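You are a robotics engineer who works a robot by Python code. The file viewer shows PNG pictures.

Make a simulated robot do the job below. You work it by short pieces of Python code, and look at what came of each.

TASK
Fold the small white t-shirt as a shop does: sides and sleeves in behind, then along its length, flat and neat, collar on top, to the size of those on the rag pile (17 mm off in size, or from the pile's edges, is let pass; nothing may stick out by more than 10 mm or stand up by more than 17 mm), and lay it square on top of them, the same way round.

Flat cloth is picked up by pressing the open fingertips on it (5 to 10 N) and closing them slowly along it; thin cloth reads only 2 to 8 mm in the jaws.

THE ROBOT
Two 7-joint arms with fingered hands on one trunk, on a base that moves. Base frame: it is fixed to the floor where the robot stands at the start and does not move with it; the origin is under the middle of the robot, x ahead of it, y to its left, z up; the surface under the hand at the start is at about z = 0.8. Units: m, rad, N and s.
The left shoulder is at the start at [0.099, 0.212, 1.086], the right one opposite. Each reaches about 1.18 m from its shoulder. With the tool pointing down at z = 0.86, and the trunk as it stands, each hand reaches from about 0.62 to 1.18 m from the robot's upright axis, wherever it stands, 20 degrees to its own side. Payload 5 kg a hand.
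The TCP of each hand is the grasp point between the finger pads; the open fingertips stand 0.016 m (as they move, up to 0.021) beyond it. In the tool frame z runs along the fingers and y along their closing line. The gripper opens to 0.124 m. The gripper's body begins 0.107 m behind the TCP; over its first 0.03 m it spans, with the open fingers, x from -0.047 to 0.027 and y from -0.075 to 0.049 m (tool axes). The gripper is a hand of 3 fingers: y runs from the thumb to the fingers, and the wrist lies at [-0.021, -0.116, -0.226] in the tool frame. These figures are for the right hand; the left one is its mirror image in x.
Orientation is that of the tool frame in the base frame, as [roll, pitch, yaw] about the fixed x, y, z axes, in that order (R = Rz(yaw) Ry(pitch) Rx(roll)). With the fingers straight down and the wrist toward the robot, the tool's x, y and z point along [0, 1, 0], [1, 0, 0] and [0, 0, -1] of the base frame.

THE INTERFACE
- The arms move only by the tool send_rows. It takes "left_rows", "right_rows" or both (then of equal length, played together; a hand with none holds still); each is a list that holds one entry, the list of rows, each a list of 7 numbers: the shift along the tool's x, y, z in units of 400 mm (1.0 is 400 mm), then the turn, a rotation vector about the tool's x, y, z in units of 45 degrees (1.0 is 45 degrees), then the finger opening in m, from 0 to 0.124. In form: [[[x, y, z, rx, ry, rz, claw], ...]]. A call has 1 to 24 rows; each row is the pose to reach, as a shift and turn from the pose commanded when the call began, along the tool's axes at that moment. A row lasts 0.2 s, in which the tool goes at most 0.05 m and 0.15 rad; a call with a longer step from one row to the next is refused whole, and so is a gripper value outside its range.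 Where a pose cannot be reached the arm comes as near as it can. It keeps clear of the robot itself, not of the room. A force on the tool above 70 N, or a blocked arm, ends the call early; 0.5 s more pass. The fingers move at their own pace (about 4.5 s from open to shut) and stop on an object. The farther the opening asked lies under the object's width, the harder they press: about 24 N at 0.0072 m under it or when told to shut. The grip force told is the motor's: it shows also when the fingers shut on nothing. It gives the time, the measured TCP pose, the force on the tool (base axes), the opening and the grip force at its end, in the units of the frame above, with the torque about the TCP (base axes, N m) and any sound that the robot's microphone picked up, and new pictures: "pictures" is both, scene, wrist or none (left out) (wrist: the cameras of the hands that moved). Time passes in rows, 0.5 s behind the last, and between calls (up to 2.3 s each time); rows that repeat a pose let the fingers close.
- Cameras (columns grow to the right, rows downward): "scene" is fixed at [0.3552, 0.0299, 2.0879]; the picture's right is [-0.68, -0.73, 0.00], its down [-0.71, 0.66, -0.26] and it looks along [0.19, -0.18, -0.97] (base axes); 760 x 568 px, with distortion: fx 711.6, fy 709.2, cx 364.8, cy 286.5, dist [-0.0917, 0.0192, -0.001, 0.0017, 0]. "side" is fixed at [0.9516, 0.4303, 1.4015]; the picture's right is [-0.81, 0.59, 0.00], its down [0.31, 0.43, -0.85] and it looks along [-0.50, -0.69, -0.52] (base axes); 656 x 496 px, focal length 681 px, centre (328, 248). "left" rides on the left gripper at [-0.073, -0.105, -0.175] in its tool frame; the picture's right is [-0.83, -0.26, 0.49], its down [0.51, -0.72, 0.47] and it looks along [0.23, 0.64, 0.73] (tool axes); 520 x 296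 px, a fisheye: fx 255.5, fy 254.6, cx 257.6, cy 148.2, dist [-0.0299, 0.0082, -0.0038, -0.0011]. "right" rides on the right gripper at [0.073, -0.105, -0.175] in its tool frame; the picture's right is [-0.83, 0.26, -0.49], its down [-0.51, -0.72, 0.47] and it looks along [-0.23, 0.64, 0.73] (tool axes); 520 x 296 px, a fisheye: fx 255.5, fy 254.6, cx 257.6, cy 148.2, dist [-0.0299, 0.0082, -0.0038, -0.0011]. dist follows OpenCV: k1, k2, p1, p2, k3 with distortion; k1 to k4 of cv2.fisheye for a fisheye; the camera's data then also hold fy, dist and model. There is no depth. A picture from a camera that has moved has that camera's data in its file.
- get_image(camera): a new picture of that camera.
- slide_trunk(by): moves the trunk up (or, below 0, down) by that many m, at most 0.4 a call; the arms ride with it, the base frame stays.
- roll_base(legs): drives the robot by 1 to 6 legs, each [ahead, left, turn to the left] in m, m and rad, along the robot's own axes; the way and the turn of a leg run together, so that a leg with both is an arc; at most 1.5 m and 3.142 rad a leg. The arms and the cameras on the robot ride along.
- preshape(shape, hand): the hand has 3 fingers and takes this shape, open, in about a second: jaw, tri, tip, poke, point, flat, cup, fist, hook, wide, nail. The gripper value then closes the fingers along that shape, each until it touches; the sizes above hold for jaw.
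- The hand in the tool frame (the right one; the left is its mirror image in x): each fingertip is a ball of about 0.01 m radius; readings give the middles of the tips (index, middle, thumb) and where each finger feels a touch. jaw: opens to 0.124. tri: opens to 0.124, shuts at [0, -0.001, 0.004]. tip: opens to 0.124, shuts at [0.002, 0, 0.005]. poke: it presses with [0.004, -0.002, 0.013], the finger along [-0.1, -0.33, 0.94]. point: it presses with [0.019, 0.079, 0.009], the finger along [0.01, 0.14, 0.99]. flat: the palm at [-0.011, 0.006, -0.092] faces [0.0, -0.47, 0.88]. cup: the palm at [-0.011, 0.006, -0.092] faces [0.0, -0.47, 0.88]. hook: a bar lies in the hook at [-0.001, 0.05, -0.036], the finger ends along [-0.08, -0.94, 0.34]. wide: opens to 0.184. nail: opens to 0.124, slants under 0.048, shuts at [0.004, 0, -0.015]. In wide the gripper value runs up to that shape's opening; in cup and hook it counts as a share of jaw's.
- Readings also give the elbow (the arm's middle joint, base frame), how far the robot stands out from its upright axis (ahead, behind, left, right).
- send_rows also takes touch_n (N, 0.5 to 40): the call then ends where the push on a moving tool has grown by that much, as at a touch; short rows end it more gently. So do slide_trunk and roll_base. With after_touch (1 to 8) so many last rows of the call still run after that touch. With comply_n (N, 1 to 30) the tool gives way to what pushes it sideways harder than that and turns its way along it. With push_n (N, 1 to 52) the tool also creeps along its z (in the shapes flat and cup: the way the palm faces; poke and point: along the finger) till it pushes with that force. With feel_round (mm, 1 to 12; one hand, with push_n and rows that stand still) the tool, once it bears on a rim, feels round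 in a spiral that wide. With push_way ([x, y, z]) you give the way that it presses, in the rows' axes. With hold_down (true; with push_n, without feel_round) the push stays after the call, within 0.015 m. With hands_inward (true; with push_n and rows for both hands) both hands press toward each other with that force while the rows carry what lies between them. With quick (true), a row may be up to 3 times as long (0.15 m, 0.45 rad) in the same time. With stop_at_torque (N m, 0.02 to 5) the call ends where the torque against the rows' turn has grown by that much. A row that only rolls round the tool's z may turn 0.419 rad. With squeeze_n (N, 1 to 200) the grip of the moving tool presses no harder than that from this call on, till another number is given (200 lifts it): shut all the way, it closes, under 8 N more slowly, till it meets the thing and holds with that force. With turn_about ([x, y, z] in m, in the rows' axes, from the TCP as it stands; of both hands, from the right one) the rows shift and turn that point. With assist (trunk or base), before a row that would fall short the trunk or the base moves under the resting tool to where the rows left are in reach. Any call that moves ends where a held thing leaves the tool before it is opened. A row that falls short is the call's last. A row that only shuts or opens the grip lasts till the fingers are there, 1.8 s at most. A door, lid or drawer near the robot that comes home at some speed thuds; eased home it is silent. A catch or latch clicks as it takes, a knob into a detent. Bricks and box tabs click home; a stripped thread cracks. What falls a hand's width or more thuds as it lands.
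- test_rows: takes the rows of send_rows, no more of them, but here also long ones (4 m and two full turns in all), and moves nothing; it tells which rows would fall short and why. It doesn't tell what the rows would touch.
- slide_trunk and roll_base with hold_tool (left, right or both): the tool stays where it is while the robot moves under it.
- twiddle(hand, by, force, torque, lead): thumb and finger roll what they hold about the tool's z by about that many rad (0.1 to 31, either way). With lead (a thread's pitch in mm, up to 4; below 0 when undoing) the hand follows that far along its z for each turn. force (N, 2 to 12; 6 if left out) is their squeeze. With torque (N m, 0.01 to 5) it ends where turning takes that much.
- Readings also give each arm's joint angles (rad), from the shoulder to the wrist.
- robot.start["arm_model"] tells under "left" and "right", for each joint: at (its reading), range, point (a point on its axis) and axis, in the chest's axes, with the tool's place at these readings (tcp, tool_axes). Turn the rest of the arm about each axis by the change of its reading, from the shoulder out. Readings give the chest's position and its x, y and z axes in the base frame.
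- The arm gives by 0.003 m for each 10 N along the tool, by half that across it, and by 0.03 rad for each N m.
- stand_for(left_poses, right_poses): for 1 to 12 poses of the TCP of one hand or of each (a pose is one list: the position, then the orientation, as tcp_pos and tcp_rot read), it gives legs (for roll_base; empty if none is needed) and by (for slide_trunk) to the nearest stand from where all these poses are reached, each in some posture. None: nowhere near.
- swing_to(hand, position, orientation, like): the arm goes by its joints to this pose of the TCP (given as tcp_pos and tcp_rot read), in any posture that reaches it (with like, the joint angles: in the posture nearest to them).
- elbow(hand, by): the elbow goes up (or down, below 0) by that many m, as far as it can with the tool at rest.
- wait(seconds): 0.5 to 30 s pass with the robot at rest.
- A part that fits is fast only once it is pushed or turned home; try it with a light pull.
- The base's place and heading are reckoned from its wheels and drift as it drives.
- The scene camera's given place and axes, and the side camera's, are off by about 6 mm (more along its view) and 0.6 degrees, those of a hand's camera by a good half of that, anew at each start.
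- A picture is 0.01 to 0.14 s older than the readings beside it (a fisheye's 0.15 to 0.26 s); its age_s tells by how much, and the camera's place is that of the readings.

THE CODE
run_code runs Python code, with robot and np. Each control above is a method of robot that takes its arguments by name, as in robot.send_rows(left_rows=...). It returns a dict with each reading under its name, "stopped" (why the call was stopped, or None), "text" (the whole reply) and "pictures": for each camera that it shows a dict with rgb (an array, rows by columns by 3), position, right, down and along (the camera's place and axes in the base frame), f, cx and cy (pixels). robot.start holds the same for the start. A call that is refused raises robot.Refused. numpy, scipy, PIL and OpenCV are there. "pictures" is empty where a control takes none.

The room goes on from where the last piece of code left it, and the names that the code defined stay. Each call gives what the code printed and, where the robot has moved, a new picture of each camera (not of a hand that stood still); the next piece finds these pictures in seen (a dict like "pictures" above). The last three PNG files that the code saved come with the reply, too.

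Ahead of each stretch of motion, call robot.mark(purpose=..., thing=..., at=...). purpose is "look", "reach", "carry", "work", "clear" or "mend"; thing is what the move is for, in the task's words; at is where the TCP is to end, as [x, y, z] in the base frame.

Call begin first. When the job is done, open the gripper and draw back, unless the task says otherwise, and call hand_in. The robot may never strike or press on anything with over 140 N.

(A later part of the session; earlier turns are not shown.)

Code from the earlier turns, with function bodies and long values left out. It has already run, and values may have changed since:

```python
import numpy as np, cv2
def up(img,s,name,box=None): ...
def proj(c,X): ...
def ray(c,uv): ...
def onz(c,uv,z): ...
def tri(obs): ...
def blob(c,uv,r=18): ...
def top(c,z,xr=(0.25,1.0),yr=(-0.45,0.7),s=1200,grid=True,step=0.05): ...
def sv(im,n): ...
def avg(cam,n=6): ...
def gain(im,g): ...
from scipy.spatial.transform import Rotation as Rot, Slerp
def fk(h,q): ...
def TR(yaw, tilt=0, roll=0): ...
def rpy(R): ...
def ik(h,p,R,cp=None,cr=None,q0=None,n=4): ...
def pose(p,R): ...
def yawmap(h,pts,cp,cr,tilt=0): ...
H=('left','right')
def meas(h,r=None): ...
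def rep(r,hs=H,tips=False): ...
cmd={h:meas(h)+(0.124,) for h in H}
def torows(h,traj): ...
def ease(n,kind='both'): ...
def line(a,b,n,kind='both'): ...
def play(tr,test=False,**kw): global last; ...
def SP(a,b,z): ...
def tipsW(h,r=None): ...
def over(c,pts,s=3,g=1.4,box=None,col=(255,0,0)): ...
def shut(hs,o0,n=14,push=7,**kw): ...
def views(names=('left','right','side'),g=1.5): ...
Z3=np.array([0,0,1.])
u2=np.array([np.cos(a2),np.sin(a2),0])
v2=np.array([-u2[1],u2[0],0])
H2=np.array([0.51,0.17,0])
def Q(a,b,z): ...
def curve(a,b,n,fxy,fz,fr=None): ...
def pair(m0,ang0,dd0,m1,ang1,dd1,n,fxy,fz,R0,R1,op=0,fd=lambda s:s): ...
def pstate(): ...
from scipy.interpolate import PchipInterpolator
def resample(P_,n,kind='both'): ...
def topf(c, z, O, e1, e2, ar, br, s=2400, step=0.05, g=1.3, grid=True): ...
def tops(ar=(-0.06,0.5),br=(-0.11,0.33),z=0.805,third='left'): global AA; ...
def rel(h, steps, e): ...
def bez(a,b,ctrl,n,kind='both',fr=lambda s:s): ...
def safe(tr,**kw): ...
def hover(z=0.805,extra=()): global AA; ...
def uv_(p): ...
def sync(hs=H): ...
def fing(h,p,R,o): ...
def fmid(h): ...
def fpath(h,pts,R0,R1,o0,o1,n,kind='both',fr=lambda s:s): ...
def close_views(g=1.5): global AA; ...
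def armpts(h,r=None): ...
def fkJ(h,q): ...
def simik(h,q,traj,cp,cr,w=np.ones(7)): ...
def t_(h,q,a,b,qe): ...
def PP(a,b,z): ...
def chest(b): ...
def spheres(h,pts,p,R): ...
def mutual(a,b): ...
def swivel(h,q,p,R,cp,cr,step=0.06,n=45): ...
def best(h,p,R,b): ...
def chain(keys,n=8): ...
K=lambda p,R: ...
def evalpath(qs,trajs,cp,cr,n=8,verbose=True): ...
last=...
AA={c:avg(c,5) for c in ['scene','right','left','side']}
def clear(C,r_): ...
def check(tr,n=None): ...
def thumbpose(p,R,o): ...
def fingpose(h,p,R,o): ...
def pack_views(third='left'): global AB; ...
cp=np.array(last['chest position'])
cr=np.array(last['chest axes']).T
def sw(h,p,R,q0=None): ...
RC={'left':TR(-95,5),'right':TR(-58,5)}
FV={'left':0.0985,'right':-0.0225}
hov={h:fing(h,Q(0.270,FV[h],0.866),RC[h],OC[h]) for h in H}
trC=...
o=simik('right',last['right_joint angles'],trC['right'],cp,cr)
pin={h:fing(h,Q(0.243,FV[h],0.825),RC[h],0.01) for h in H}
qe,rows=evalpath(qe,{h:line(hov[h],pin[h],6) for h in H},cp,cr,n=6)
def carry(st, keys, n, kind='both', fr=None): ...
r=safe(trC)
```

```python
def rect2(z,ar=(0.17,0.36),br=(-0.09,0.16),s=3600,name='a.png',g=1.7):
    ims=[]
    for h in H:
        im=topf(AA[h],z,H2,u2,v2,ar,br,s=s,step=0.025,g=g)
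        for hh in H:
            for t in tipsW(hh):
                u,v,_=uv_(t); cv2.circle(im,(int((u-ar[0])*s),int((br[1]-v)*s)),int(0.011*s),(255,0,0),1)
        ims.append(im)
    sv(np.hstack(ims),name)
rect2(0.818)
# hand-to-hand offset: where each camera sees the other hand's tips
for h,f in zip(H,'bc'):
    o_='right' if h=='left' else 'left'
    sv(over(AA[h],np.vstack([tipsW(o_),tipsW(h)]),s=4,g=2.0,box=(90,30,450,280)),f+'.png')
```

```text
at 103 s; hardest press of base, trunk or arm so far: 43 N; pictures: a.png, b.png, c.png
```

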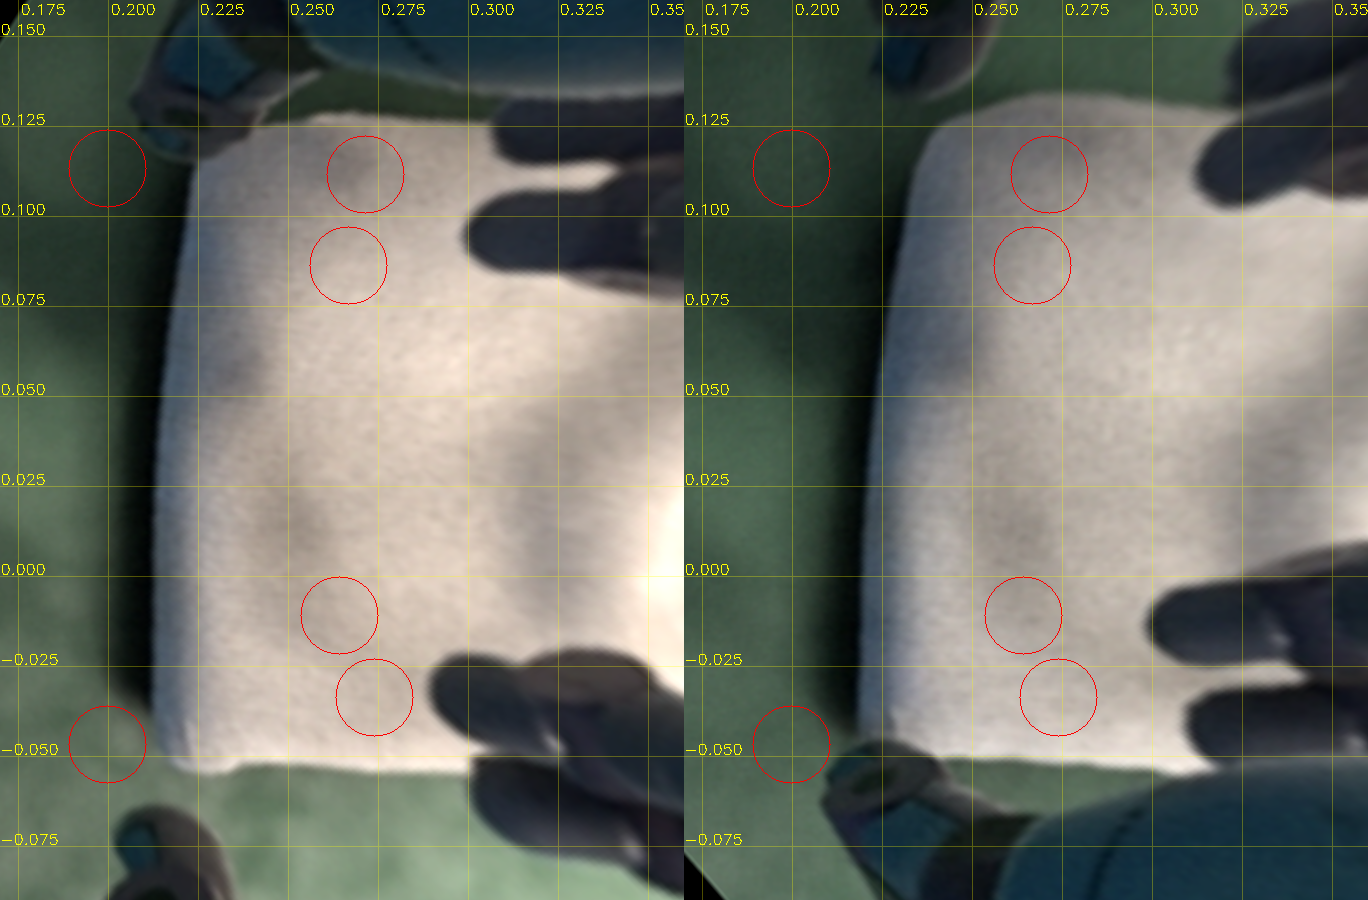

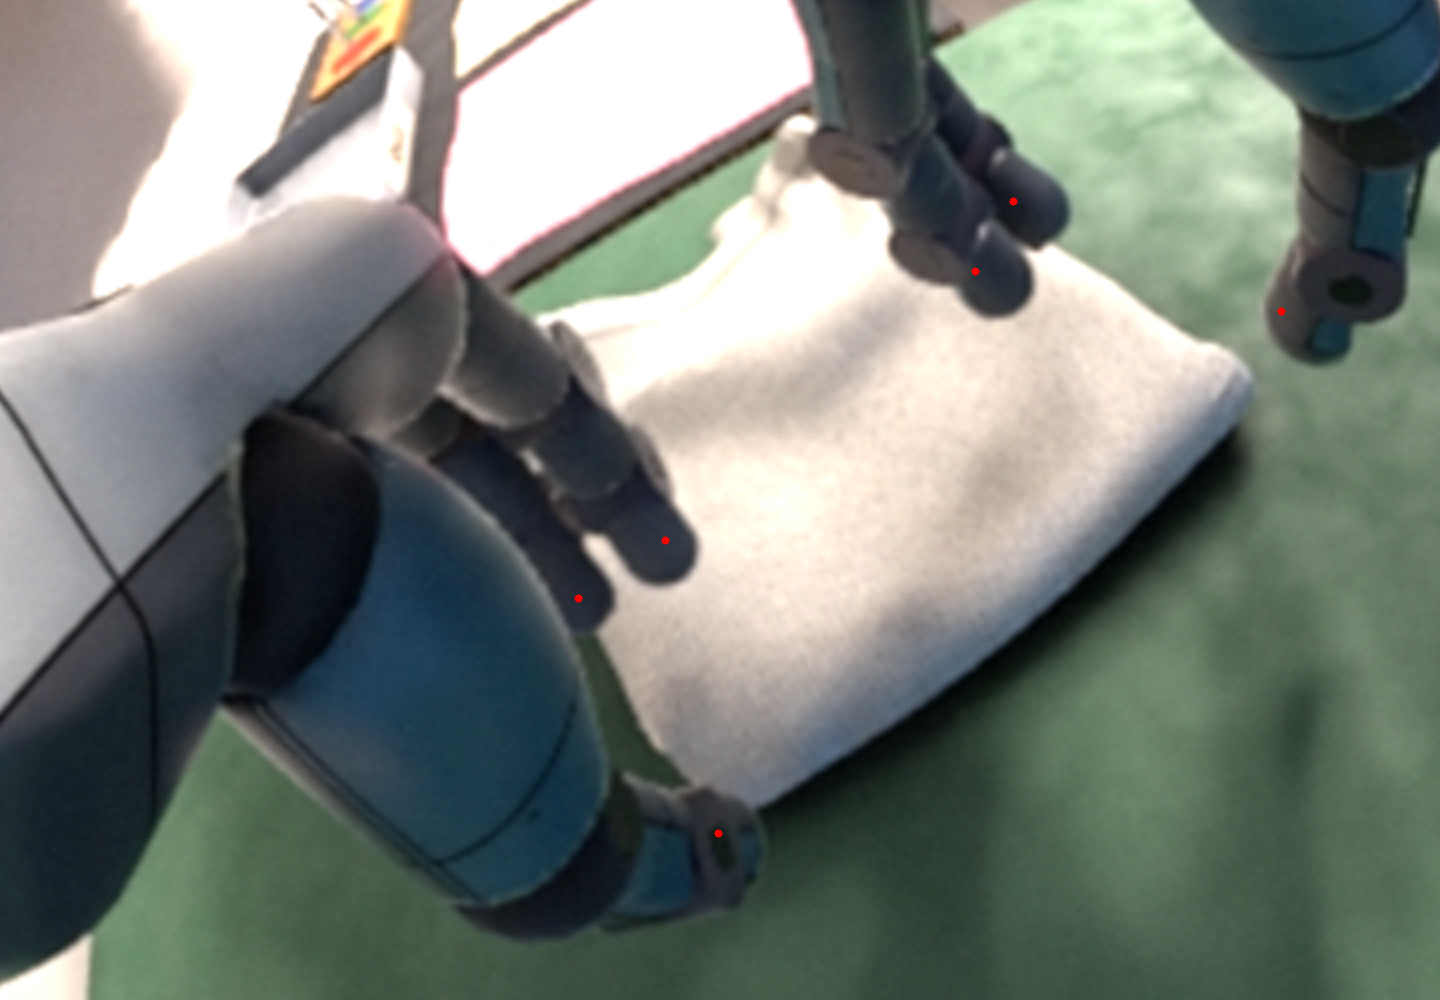

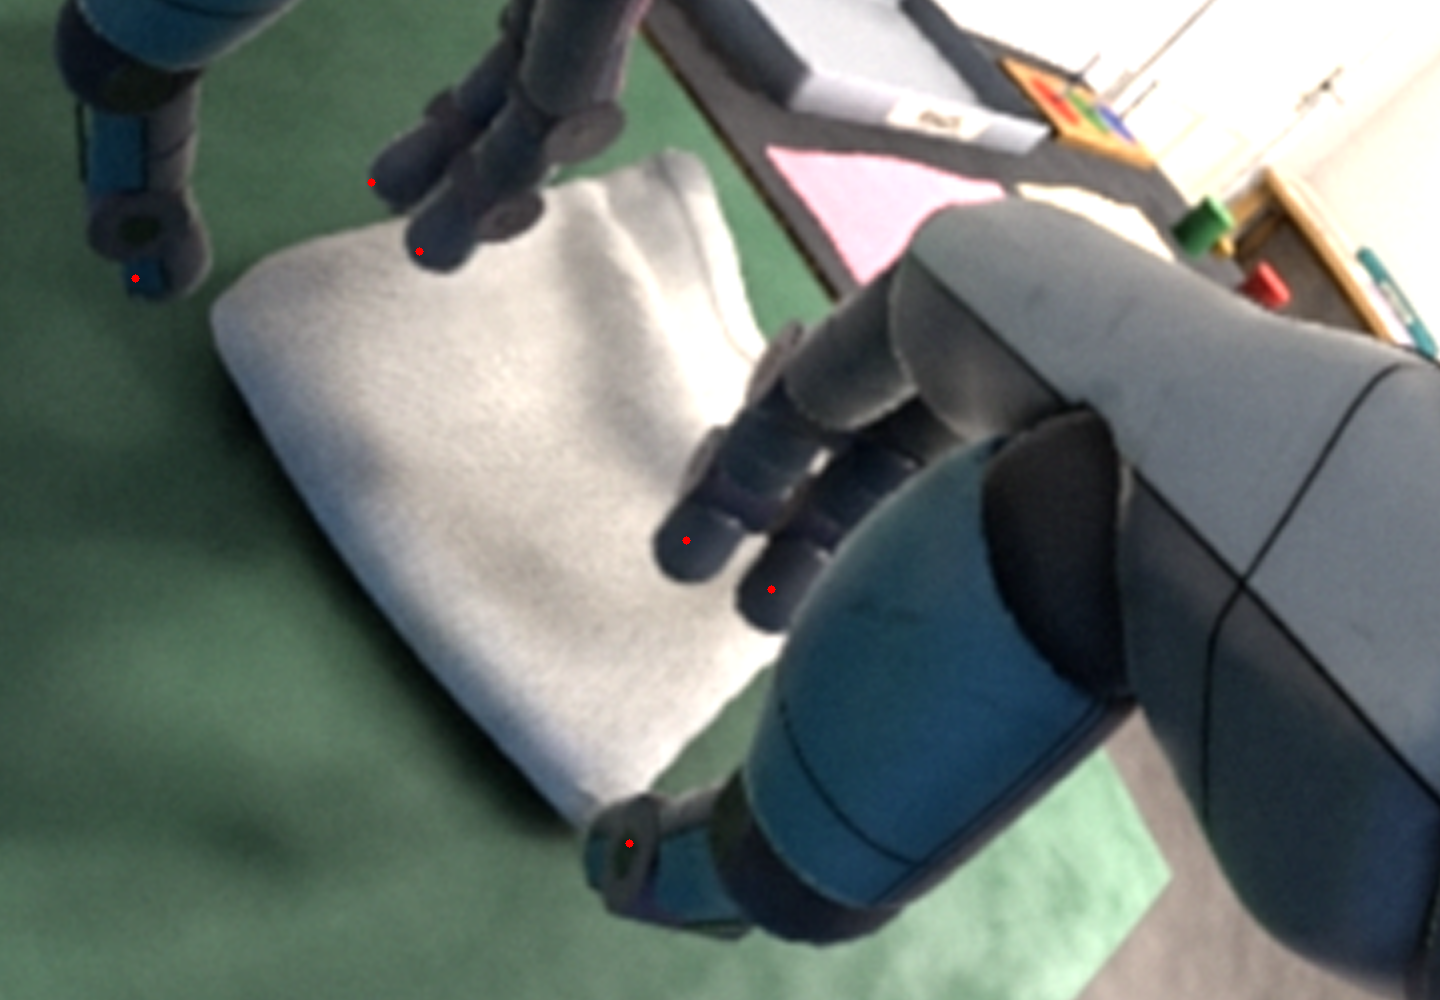

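```python
F0={h:np.array(last[h+'_force']) for h in H}
OC={'left':0.048,'right':0.054}
FV={'left':0.0975,'right':-0.019}
FU={'left':0.2765,'right':0.277}
dn={h:fing(h,Q(FU[h],FV[h],0.8245),RC[h],OC[h]) for h in H}
tr={h:bez(cmd[h],dn[h],[dn[h][0]+0.018*Z3-0.002*u2],6,'out') for h in H}
print(check(tr))
robot.mark(purpose='reach',thing='small white t-shirt',at=[float(x) for x in dn['right'][0]])
r=safe(tr); rep(r,tips=True)
print([l for l in r['text'].split('\n') if 'touch' in l or 'feel' in l])
for h in H: print(h,[uv_(t).round(4) for t in tipsW(h)], np.array(r[h+'_force'])-F0[h])
def cv_(g=1.9):
    global AA
    AA={c:avg(c,5) for c in ['scene','right','left','side']}
    up(gain(AA['left']['rgb'],g),4,'a.png',(130,10,490,296))
    up(gain(AA['right']['rgb'],g),4,'b.png',(40,10,400,296))
    up(gain(AA['side']['rgb'],1.4),6,'c.png',(170,310,400,480))
cv_()
```

```text
Lpanel Lwall Ltab Rwall Rtab mutual mgL mgR errL errR
0 [ 0.133  0.301  0.112  0.385  0.117  0.023  0.772  0.013 -0.    -0.   ] [0.39 0.41 0.99] [ 0.5  -0.38  1.19]
[ 0.1333  0.3006  0.1123  0.3846  0.1171  0.0226  0.7719  0.0126 -0.0002
 -0.0003]
t 104.2 stopped None
  left [ 0.6536 -0.0501  0.8273] yaw -94.9 z [-0.002 -0.088 -0.996] F [0.0, 0.4, 1.9] op 0.0486 gf 0.0 [[-0.0091, 0.0326, 0.0045], [0.0156, 0.0338, 0.0053], [0.0007, -0.0347, 0.0035]]
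  right [ 0.5224 -0.0722  0.826 ] yaw -57.9 z [ 0.048 -0.073 -0.996] F [0.1, 0.0, 1.4] op 0.0527 gf 0.0 [[0.0095, 0.0361, 0.0046], [-0.0152, 0.0365, 0.0048], [0.0007, -0.0375, 0.0043]]
   {"left joints allow a turn about the tool's z of": [2.618, -0.698], "right joints allow a turn about the tool's z of": [0.175, -2.269], 'hardest press of base, trunk or arm so far': '43 N'}
[]
left [array([0.2711, 0.086 , 0.8256]), array([0.2787, 0.1095, 0.8251]), array([0.2088, 0.1127, 0.8208])] [0.2 0.1 0.6]
right [array([ 0.2708, -0.0074,  0.8246]), array([ 0.2805, -0.0301,  0.8244]), array([ 0.2061, -0.0431,  0.8184])] [0.2 1.2 2. ]
at 104 s; hardest press of base, trunk or arm so far: 43 N; pictures: scene, right, left, side, a.png, b.png, c.png
```

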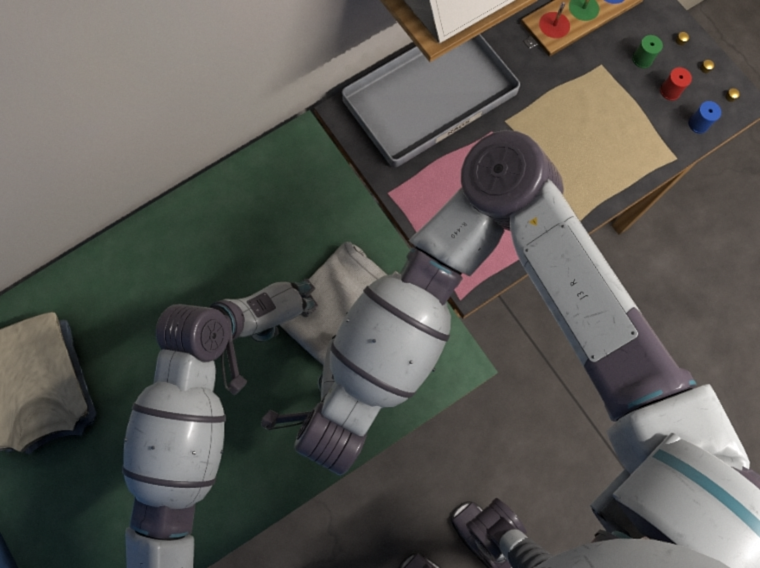

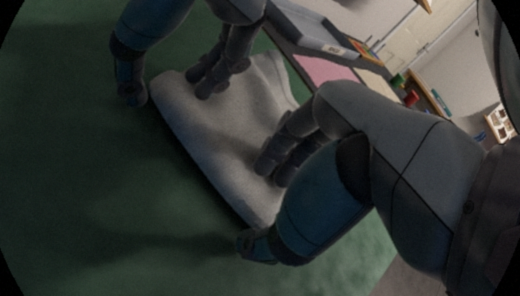

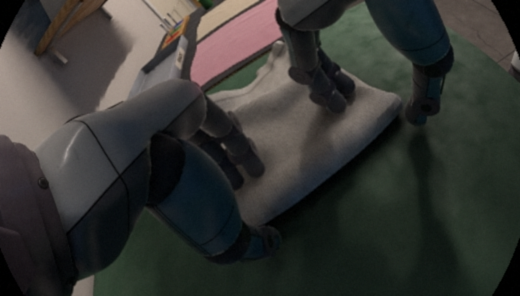

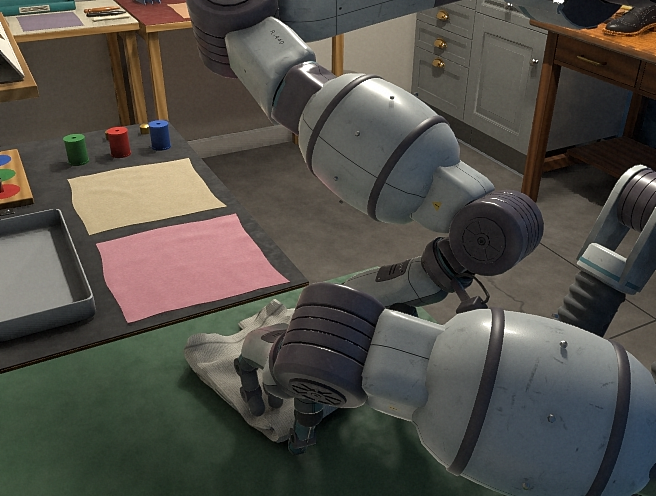

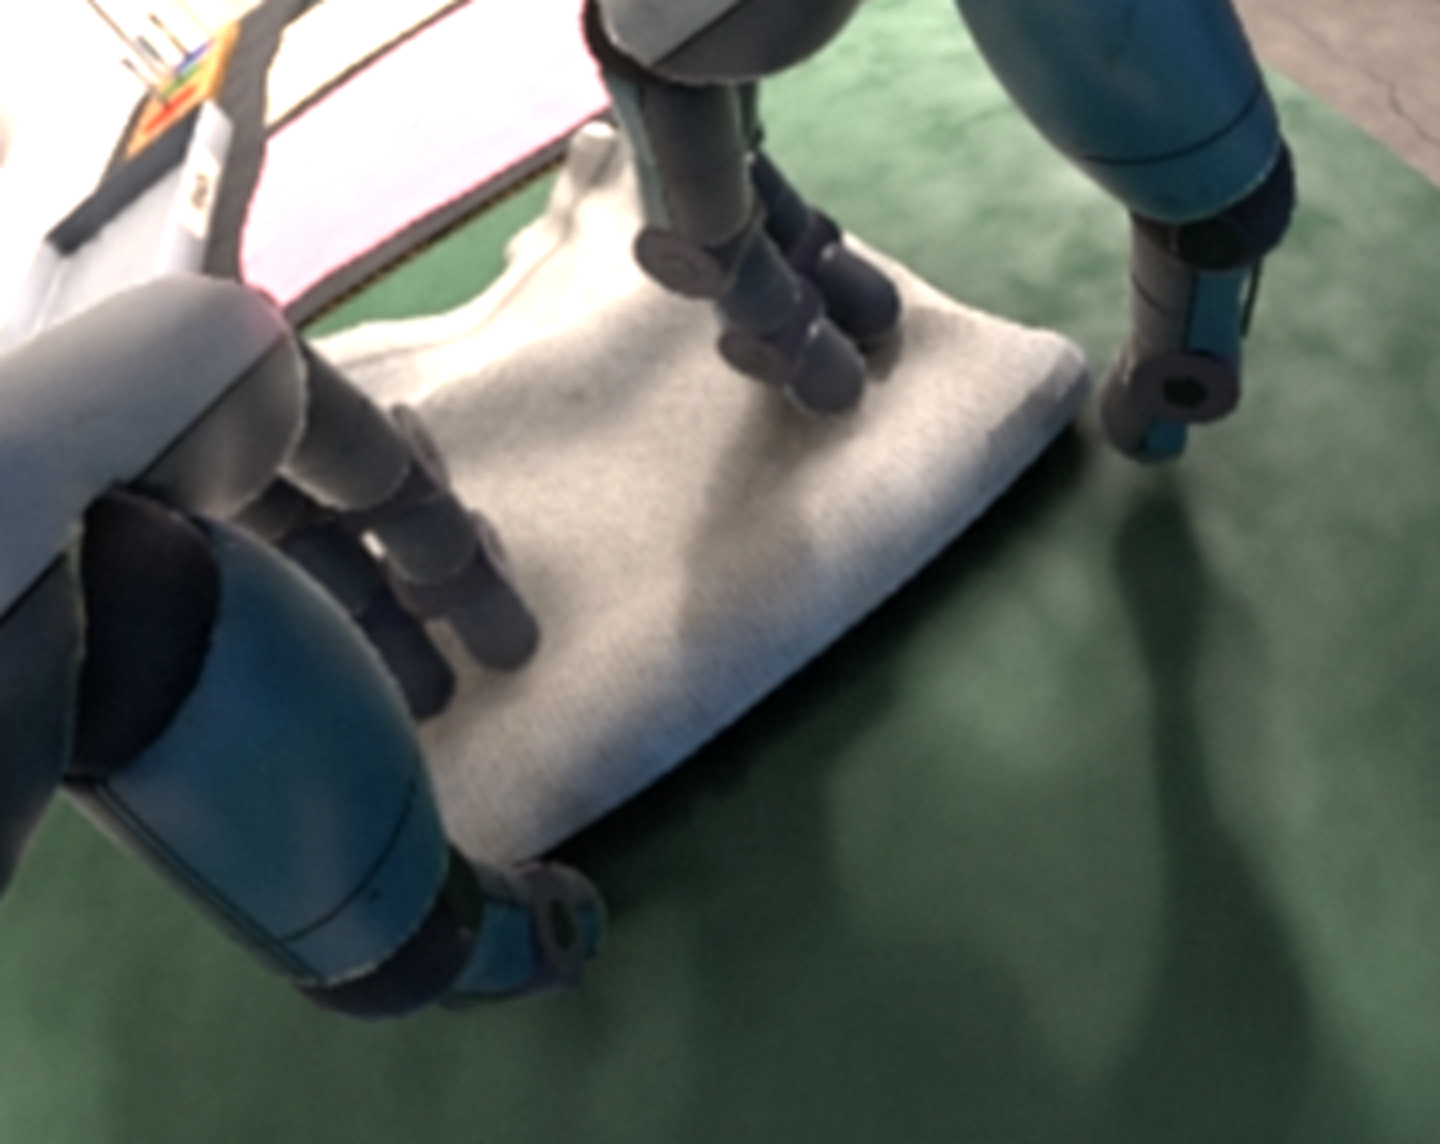

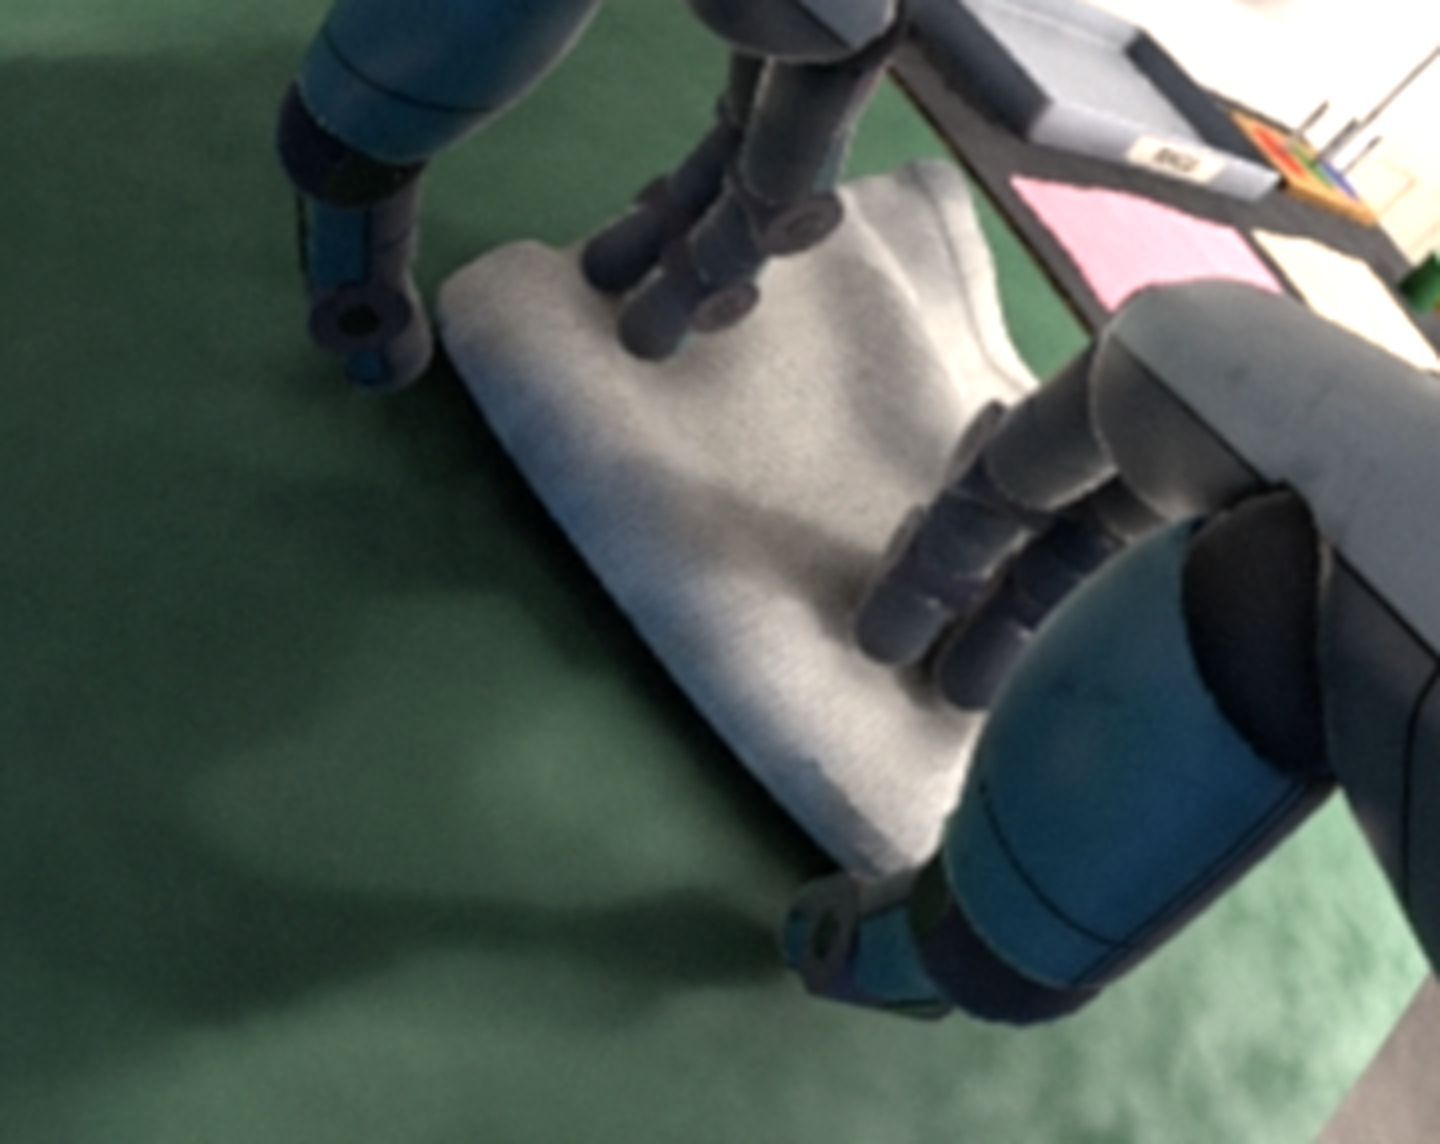

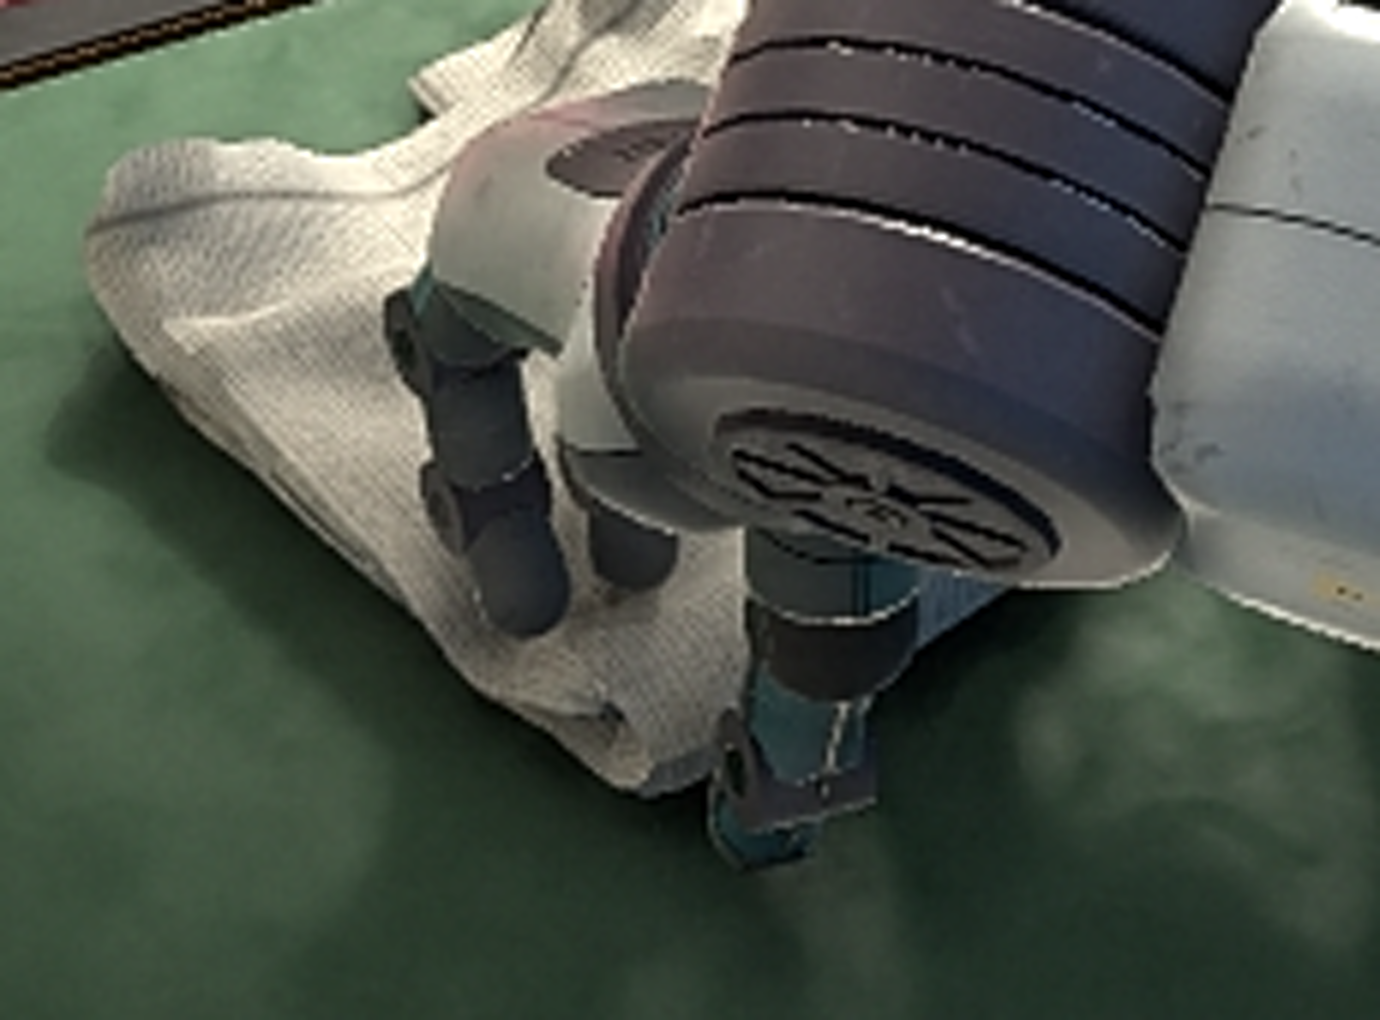

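```python
AP=dict(AA)
def sweep(h,T_u,os,zs,vs=None):
    R=RC[h]; out=[]
    for i,(o,z) in enumerate(zip(os,zs)):
        Fu=T_u[i]+(o+0.0195)*(R[:,1]@u2)+(0.0035 if h=='left' else -0.0035)*(R[:,0]@u2)
        out.append(fing(h,Q(Fu,FV[h] if vs is None else vs[i],z),R,o))
    return out
TU={h:uv_(cmd[h][0]+cmd[h][1]@np.array([0,-(cmd[h][2]/2+0.0095),0.003]))[0] for h in H}
print(TU)
tr={'left':sweep('left',TU['left']+np.linspace(0.0006,0.003,5),np.linspace(0.048,0.027,6)[1:],[0.8238,0.8235,0.8235,0.8235,0.8235]),
    'right':sweep('right',TU['right']+np.linspace(0.0008,0.004,5),np.linspace(0.054,0.030,6)[1:],[0.8242]*5)}
for h in H: print([uv_(t[0]).round(4) for t in tr[h]], uv_(cmd[h][0]))
print(check(tr))
robot.mark(purpose='reach',thing='small white t-shirt',at=[float(x) for x in tr['right'][-1][0]])
r=safe(tr); rep(r,tips=True)
for h in H: print(h,[uv_(t).round(4) for t in tipsW(h)], np.array(r[h+'_force'])-F0[h])
cv_()
```

```text
{'left': np.float64(0.21047387376079604), 'right': np.float64(0.2076385685824634)}
[array([0.2409, 0.1025, 0.826 ]), array([0.2394, 0.1019, 0.8259]), array([0.238 , 0.1014, 0.8261]), array([0.2366, 0.1008, 0.8262]), array([0.2352, 0.1003, 0.8264])] [0.2425 0.103  0.8265]
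[array([ 0.2395, -0.0288,  0.8262]), array([ 0.2381, -0.0279,  0.8264]), array([ 0.2367, -0.027 ,  0.8266]), array([ 0.2353, -0.0261,  0.8268]), array([ 0.2339, -0.0252,  0.827 ])] [ 0.2411 -0.0297  0.8263]
   Lpanel Lwall Ltab Rwall Rtab mutual mgL mgR errL errR
0 [ 0.136  0.302  0.111  0.384  0.117  0.015  0.8    0.061 -0.    -0.   ] [0.38 0.41 0.99] [ 0.5  -0.37  1.2 ]
[ 0.1358  0.3017  0.1113  0.3842  0.117   0.0155  0.7998  0.0614 -0.
 -0.    ]
t 106.5 stopped None
  left [ 0.6501 -0.0433  0.8268] yaw -94.9 z [-0.002 -0.088 -0.996] F [-0.2, 0.4, 1.7] op 0.017 gf 2.2 [[-0.0088, 0.0161, 0.0046], [0.0165, 0.0168, 0.0039], [-0.0003, -0.0176, 0.0028]]
  right [ 0.5256 -0.0643  0.8272] yaw -57.8 z [ 0.049 -0.071 -0.996] F [-0.1, -0.8, 1.0] op 0.02 gf 1.5 [[0.0088, 0.0161, 0.0042], [-0.0163, 0.0195, 0.0044], [0.0014, -0.0172, 0.0031]]
   {"left joints allow a turn about the tool's z of": [2.618, -0.698], "right joints allow a turn about the tool's z of": [0.175, -2.269], 'hardest press of base, trunk or arm so far': '43 N'}
left [array([0.248 , 0.0882, 0.8236]), array([0.2551, 0.1125, 0.8245]), array([0.2176, 0.1051, 0.8225])] [0.  0.1 0.4]
right [array([ 0.2453, -0.011 ,  0.8244]), array([ 0.2579, -0.0329,  0.8244]), array([ 0.2173, -0.0304,  0.8226])] [0.  0.4 1.6]
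at 107 s; hardest press of base, trunk or arm so far: 43 N; pictures: scene, right, left, side, a.png, b.png, c.png
```

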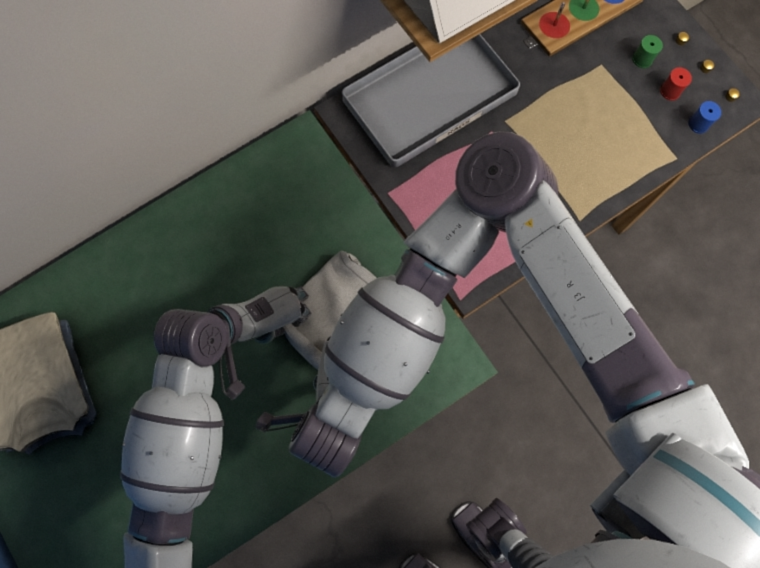

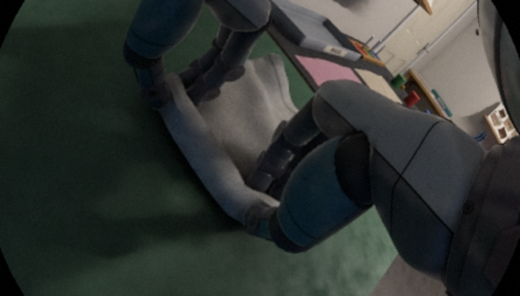

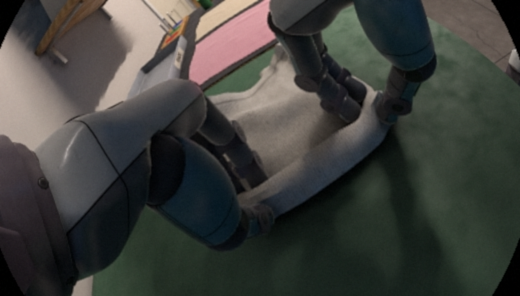

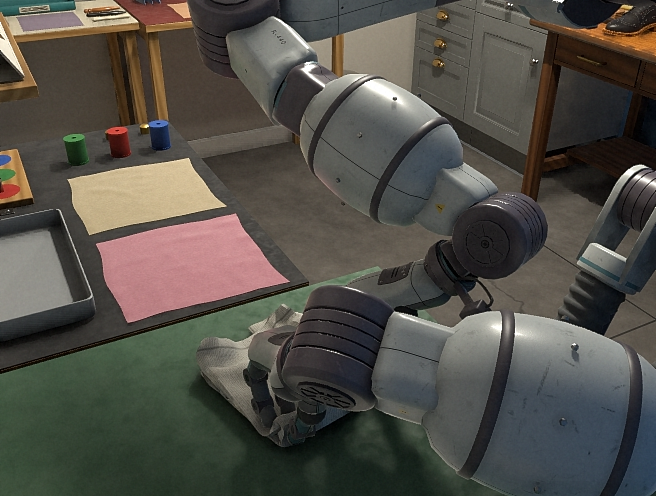

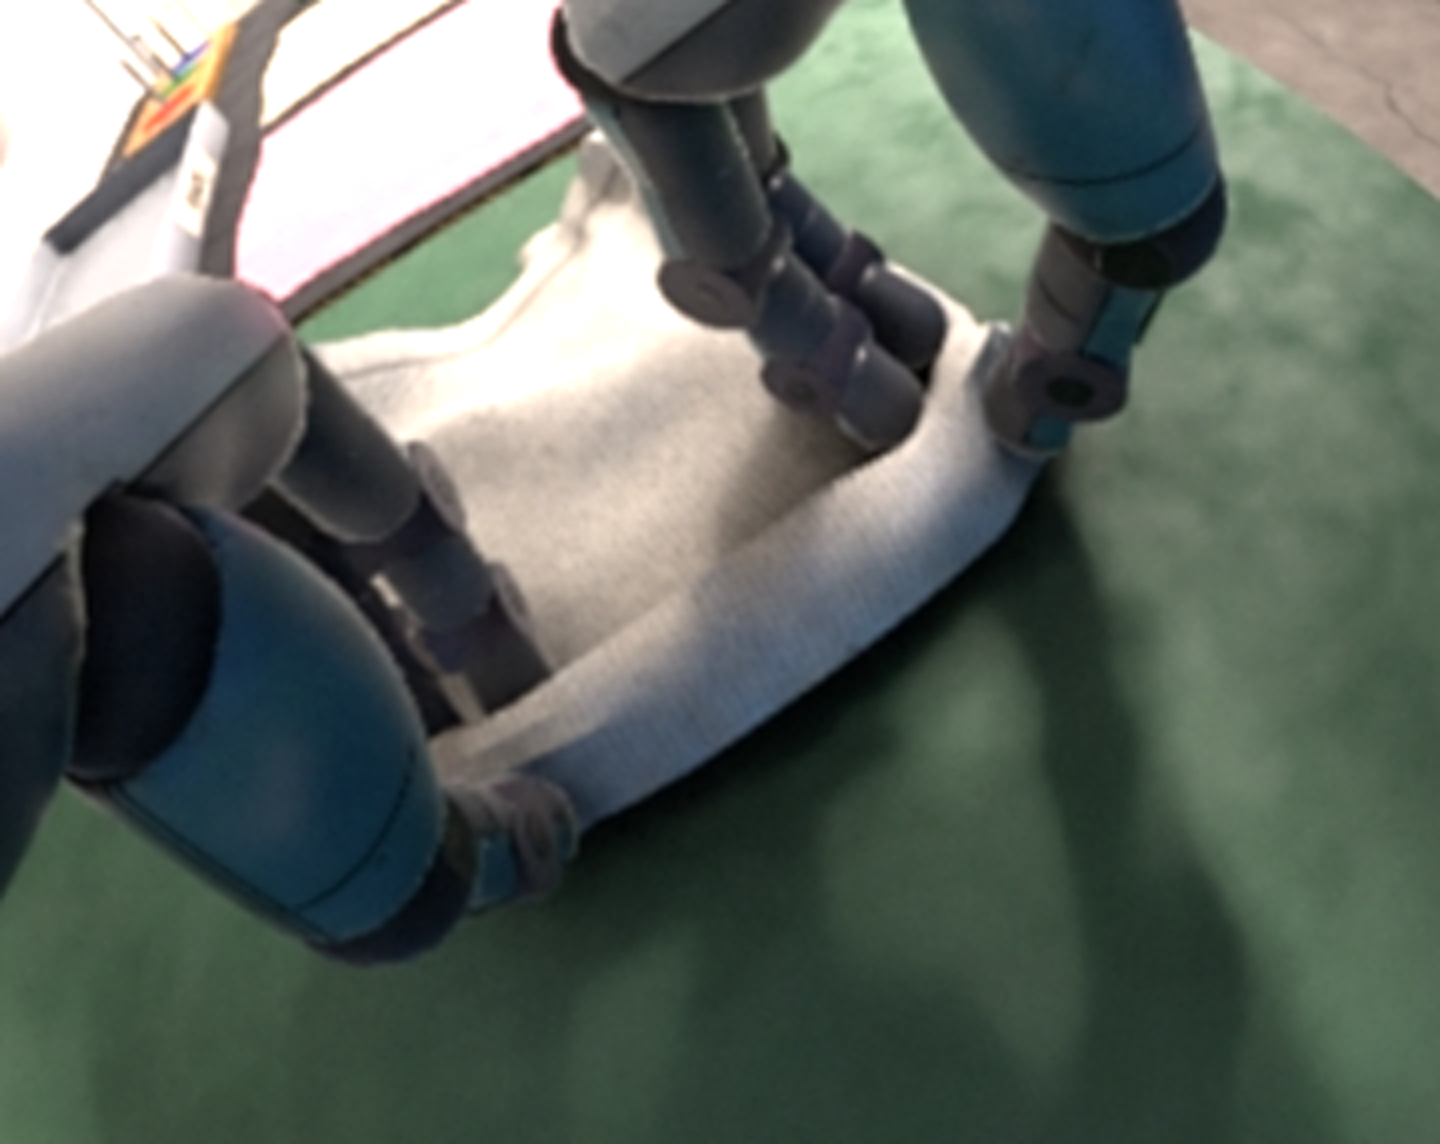

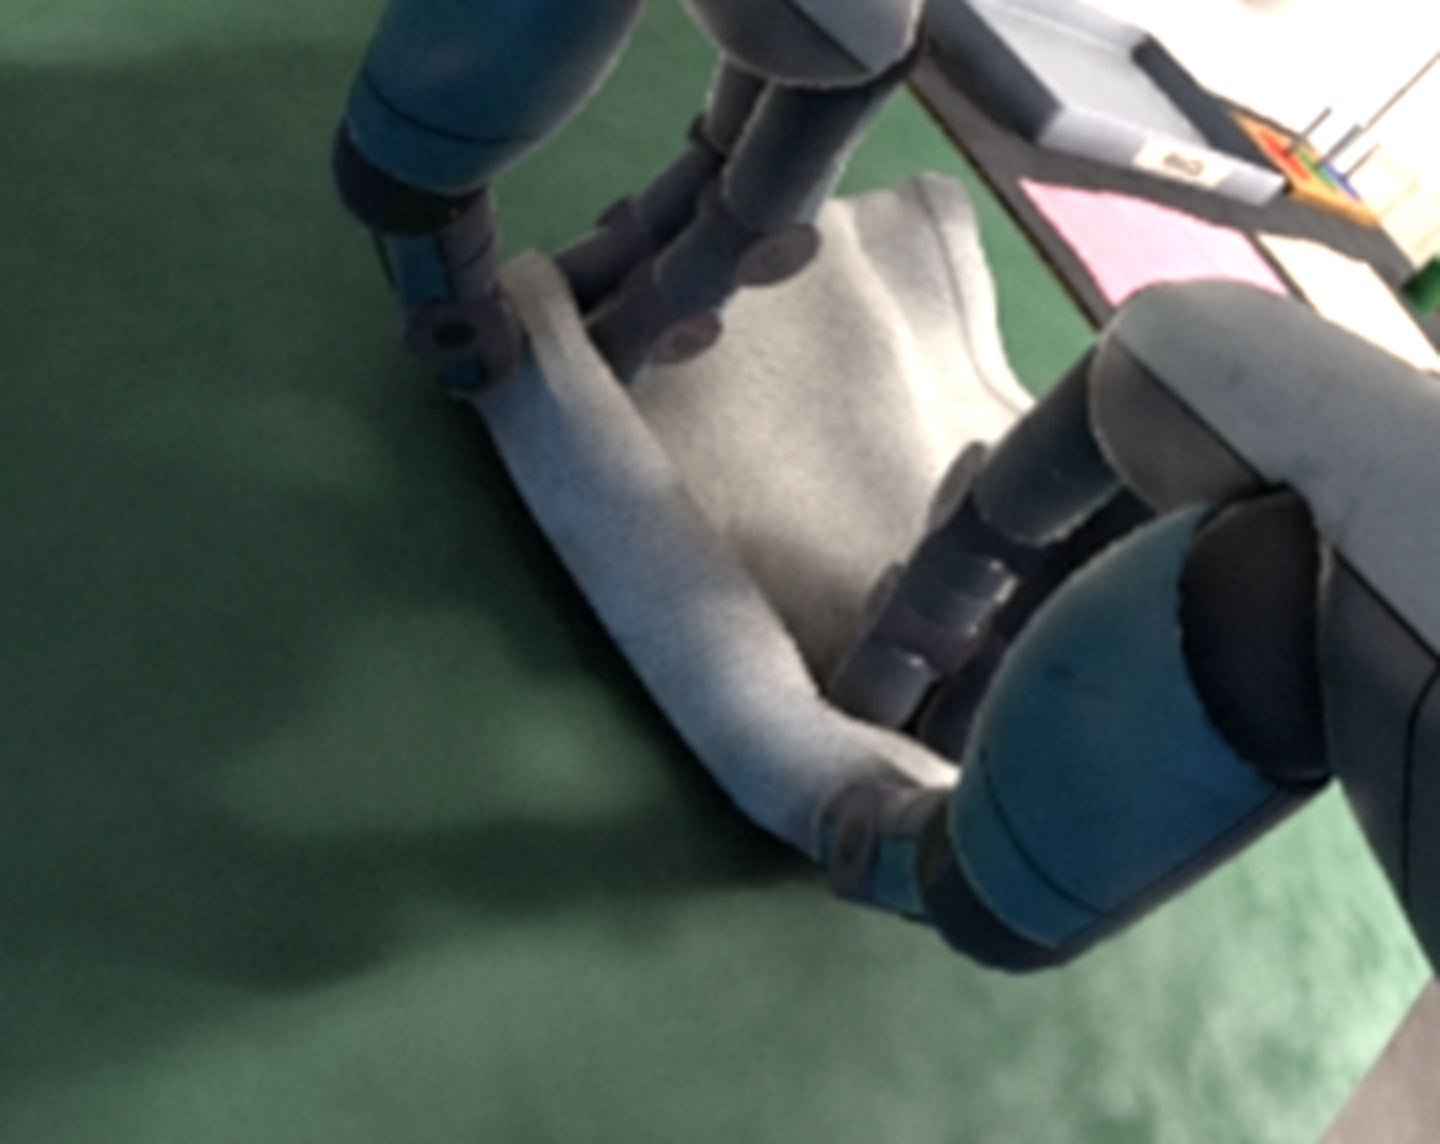

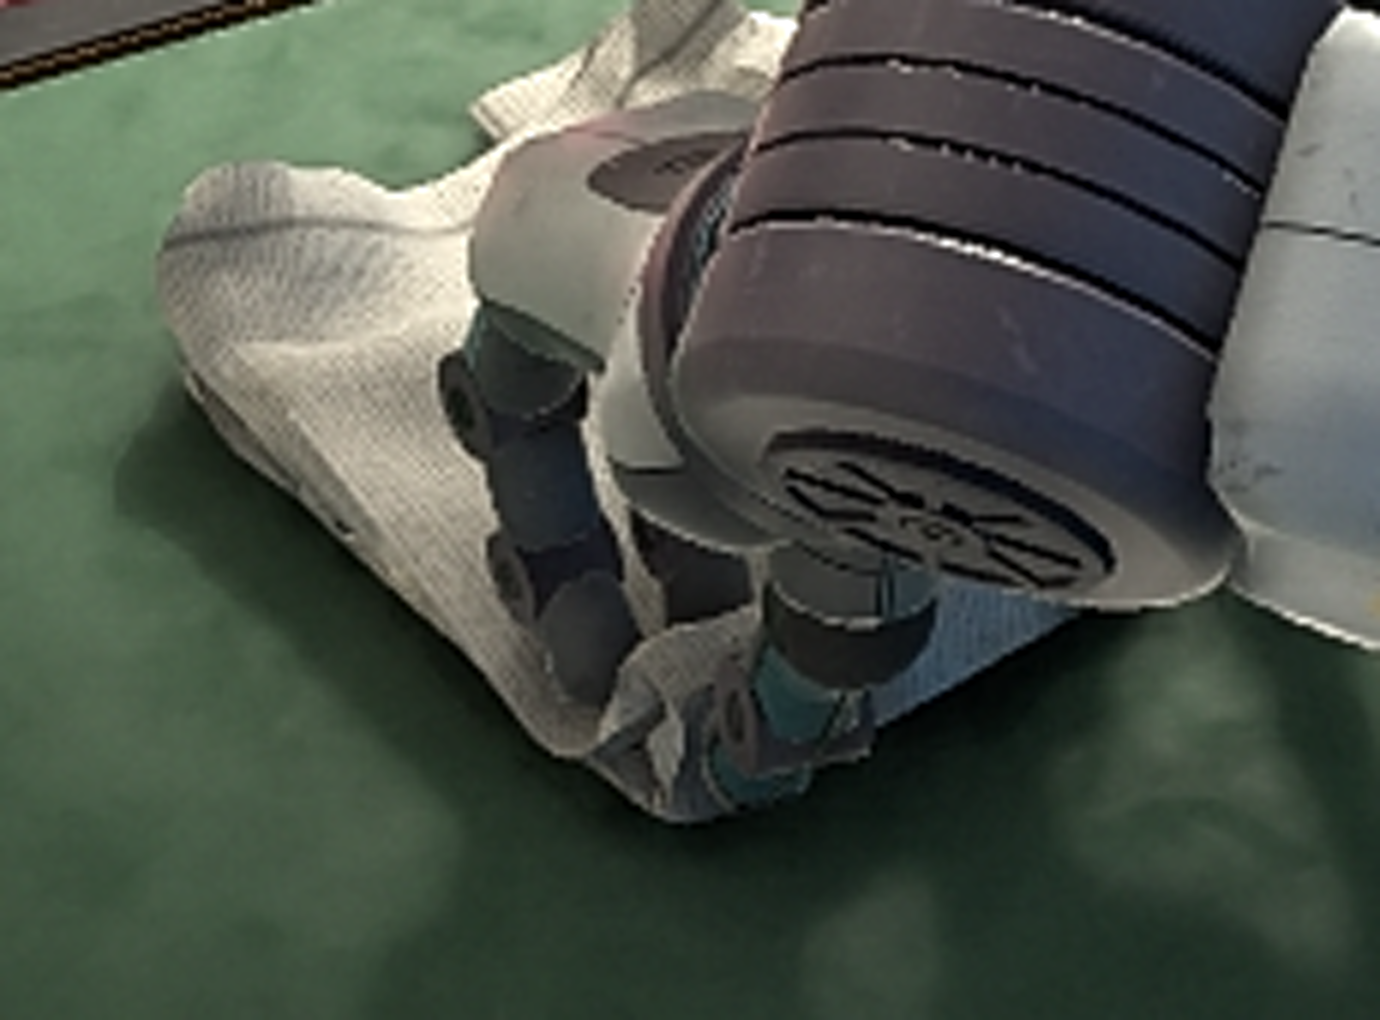

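```python
sv(np.vstack([topf(X['side'],0.806,H2,u2,v2,(0.17,0.48),(0.04,0.16),s=4200,step=0.025,g=1.6) for X in (AP,AA)]),'a.png')
sv(np.vstack([topf(X['scene'],0.812,H2,u2,v2,(0.17,0.48),(0.02,0.15),s=4200,step=0.025,g=1.4) for X in (AP,AA)]),'b.png')
rect2(0.812,name='c.png')
print([l for l in last['text'].split('\n') if 'touch' in l or 'feel' in l])
```

```text
[]
at 107 s; hardest press of base, trunk or arm so far: 43 N; pictures: a.png, b.png, c.png
```

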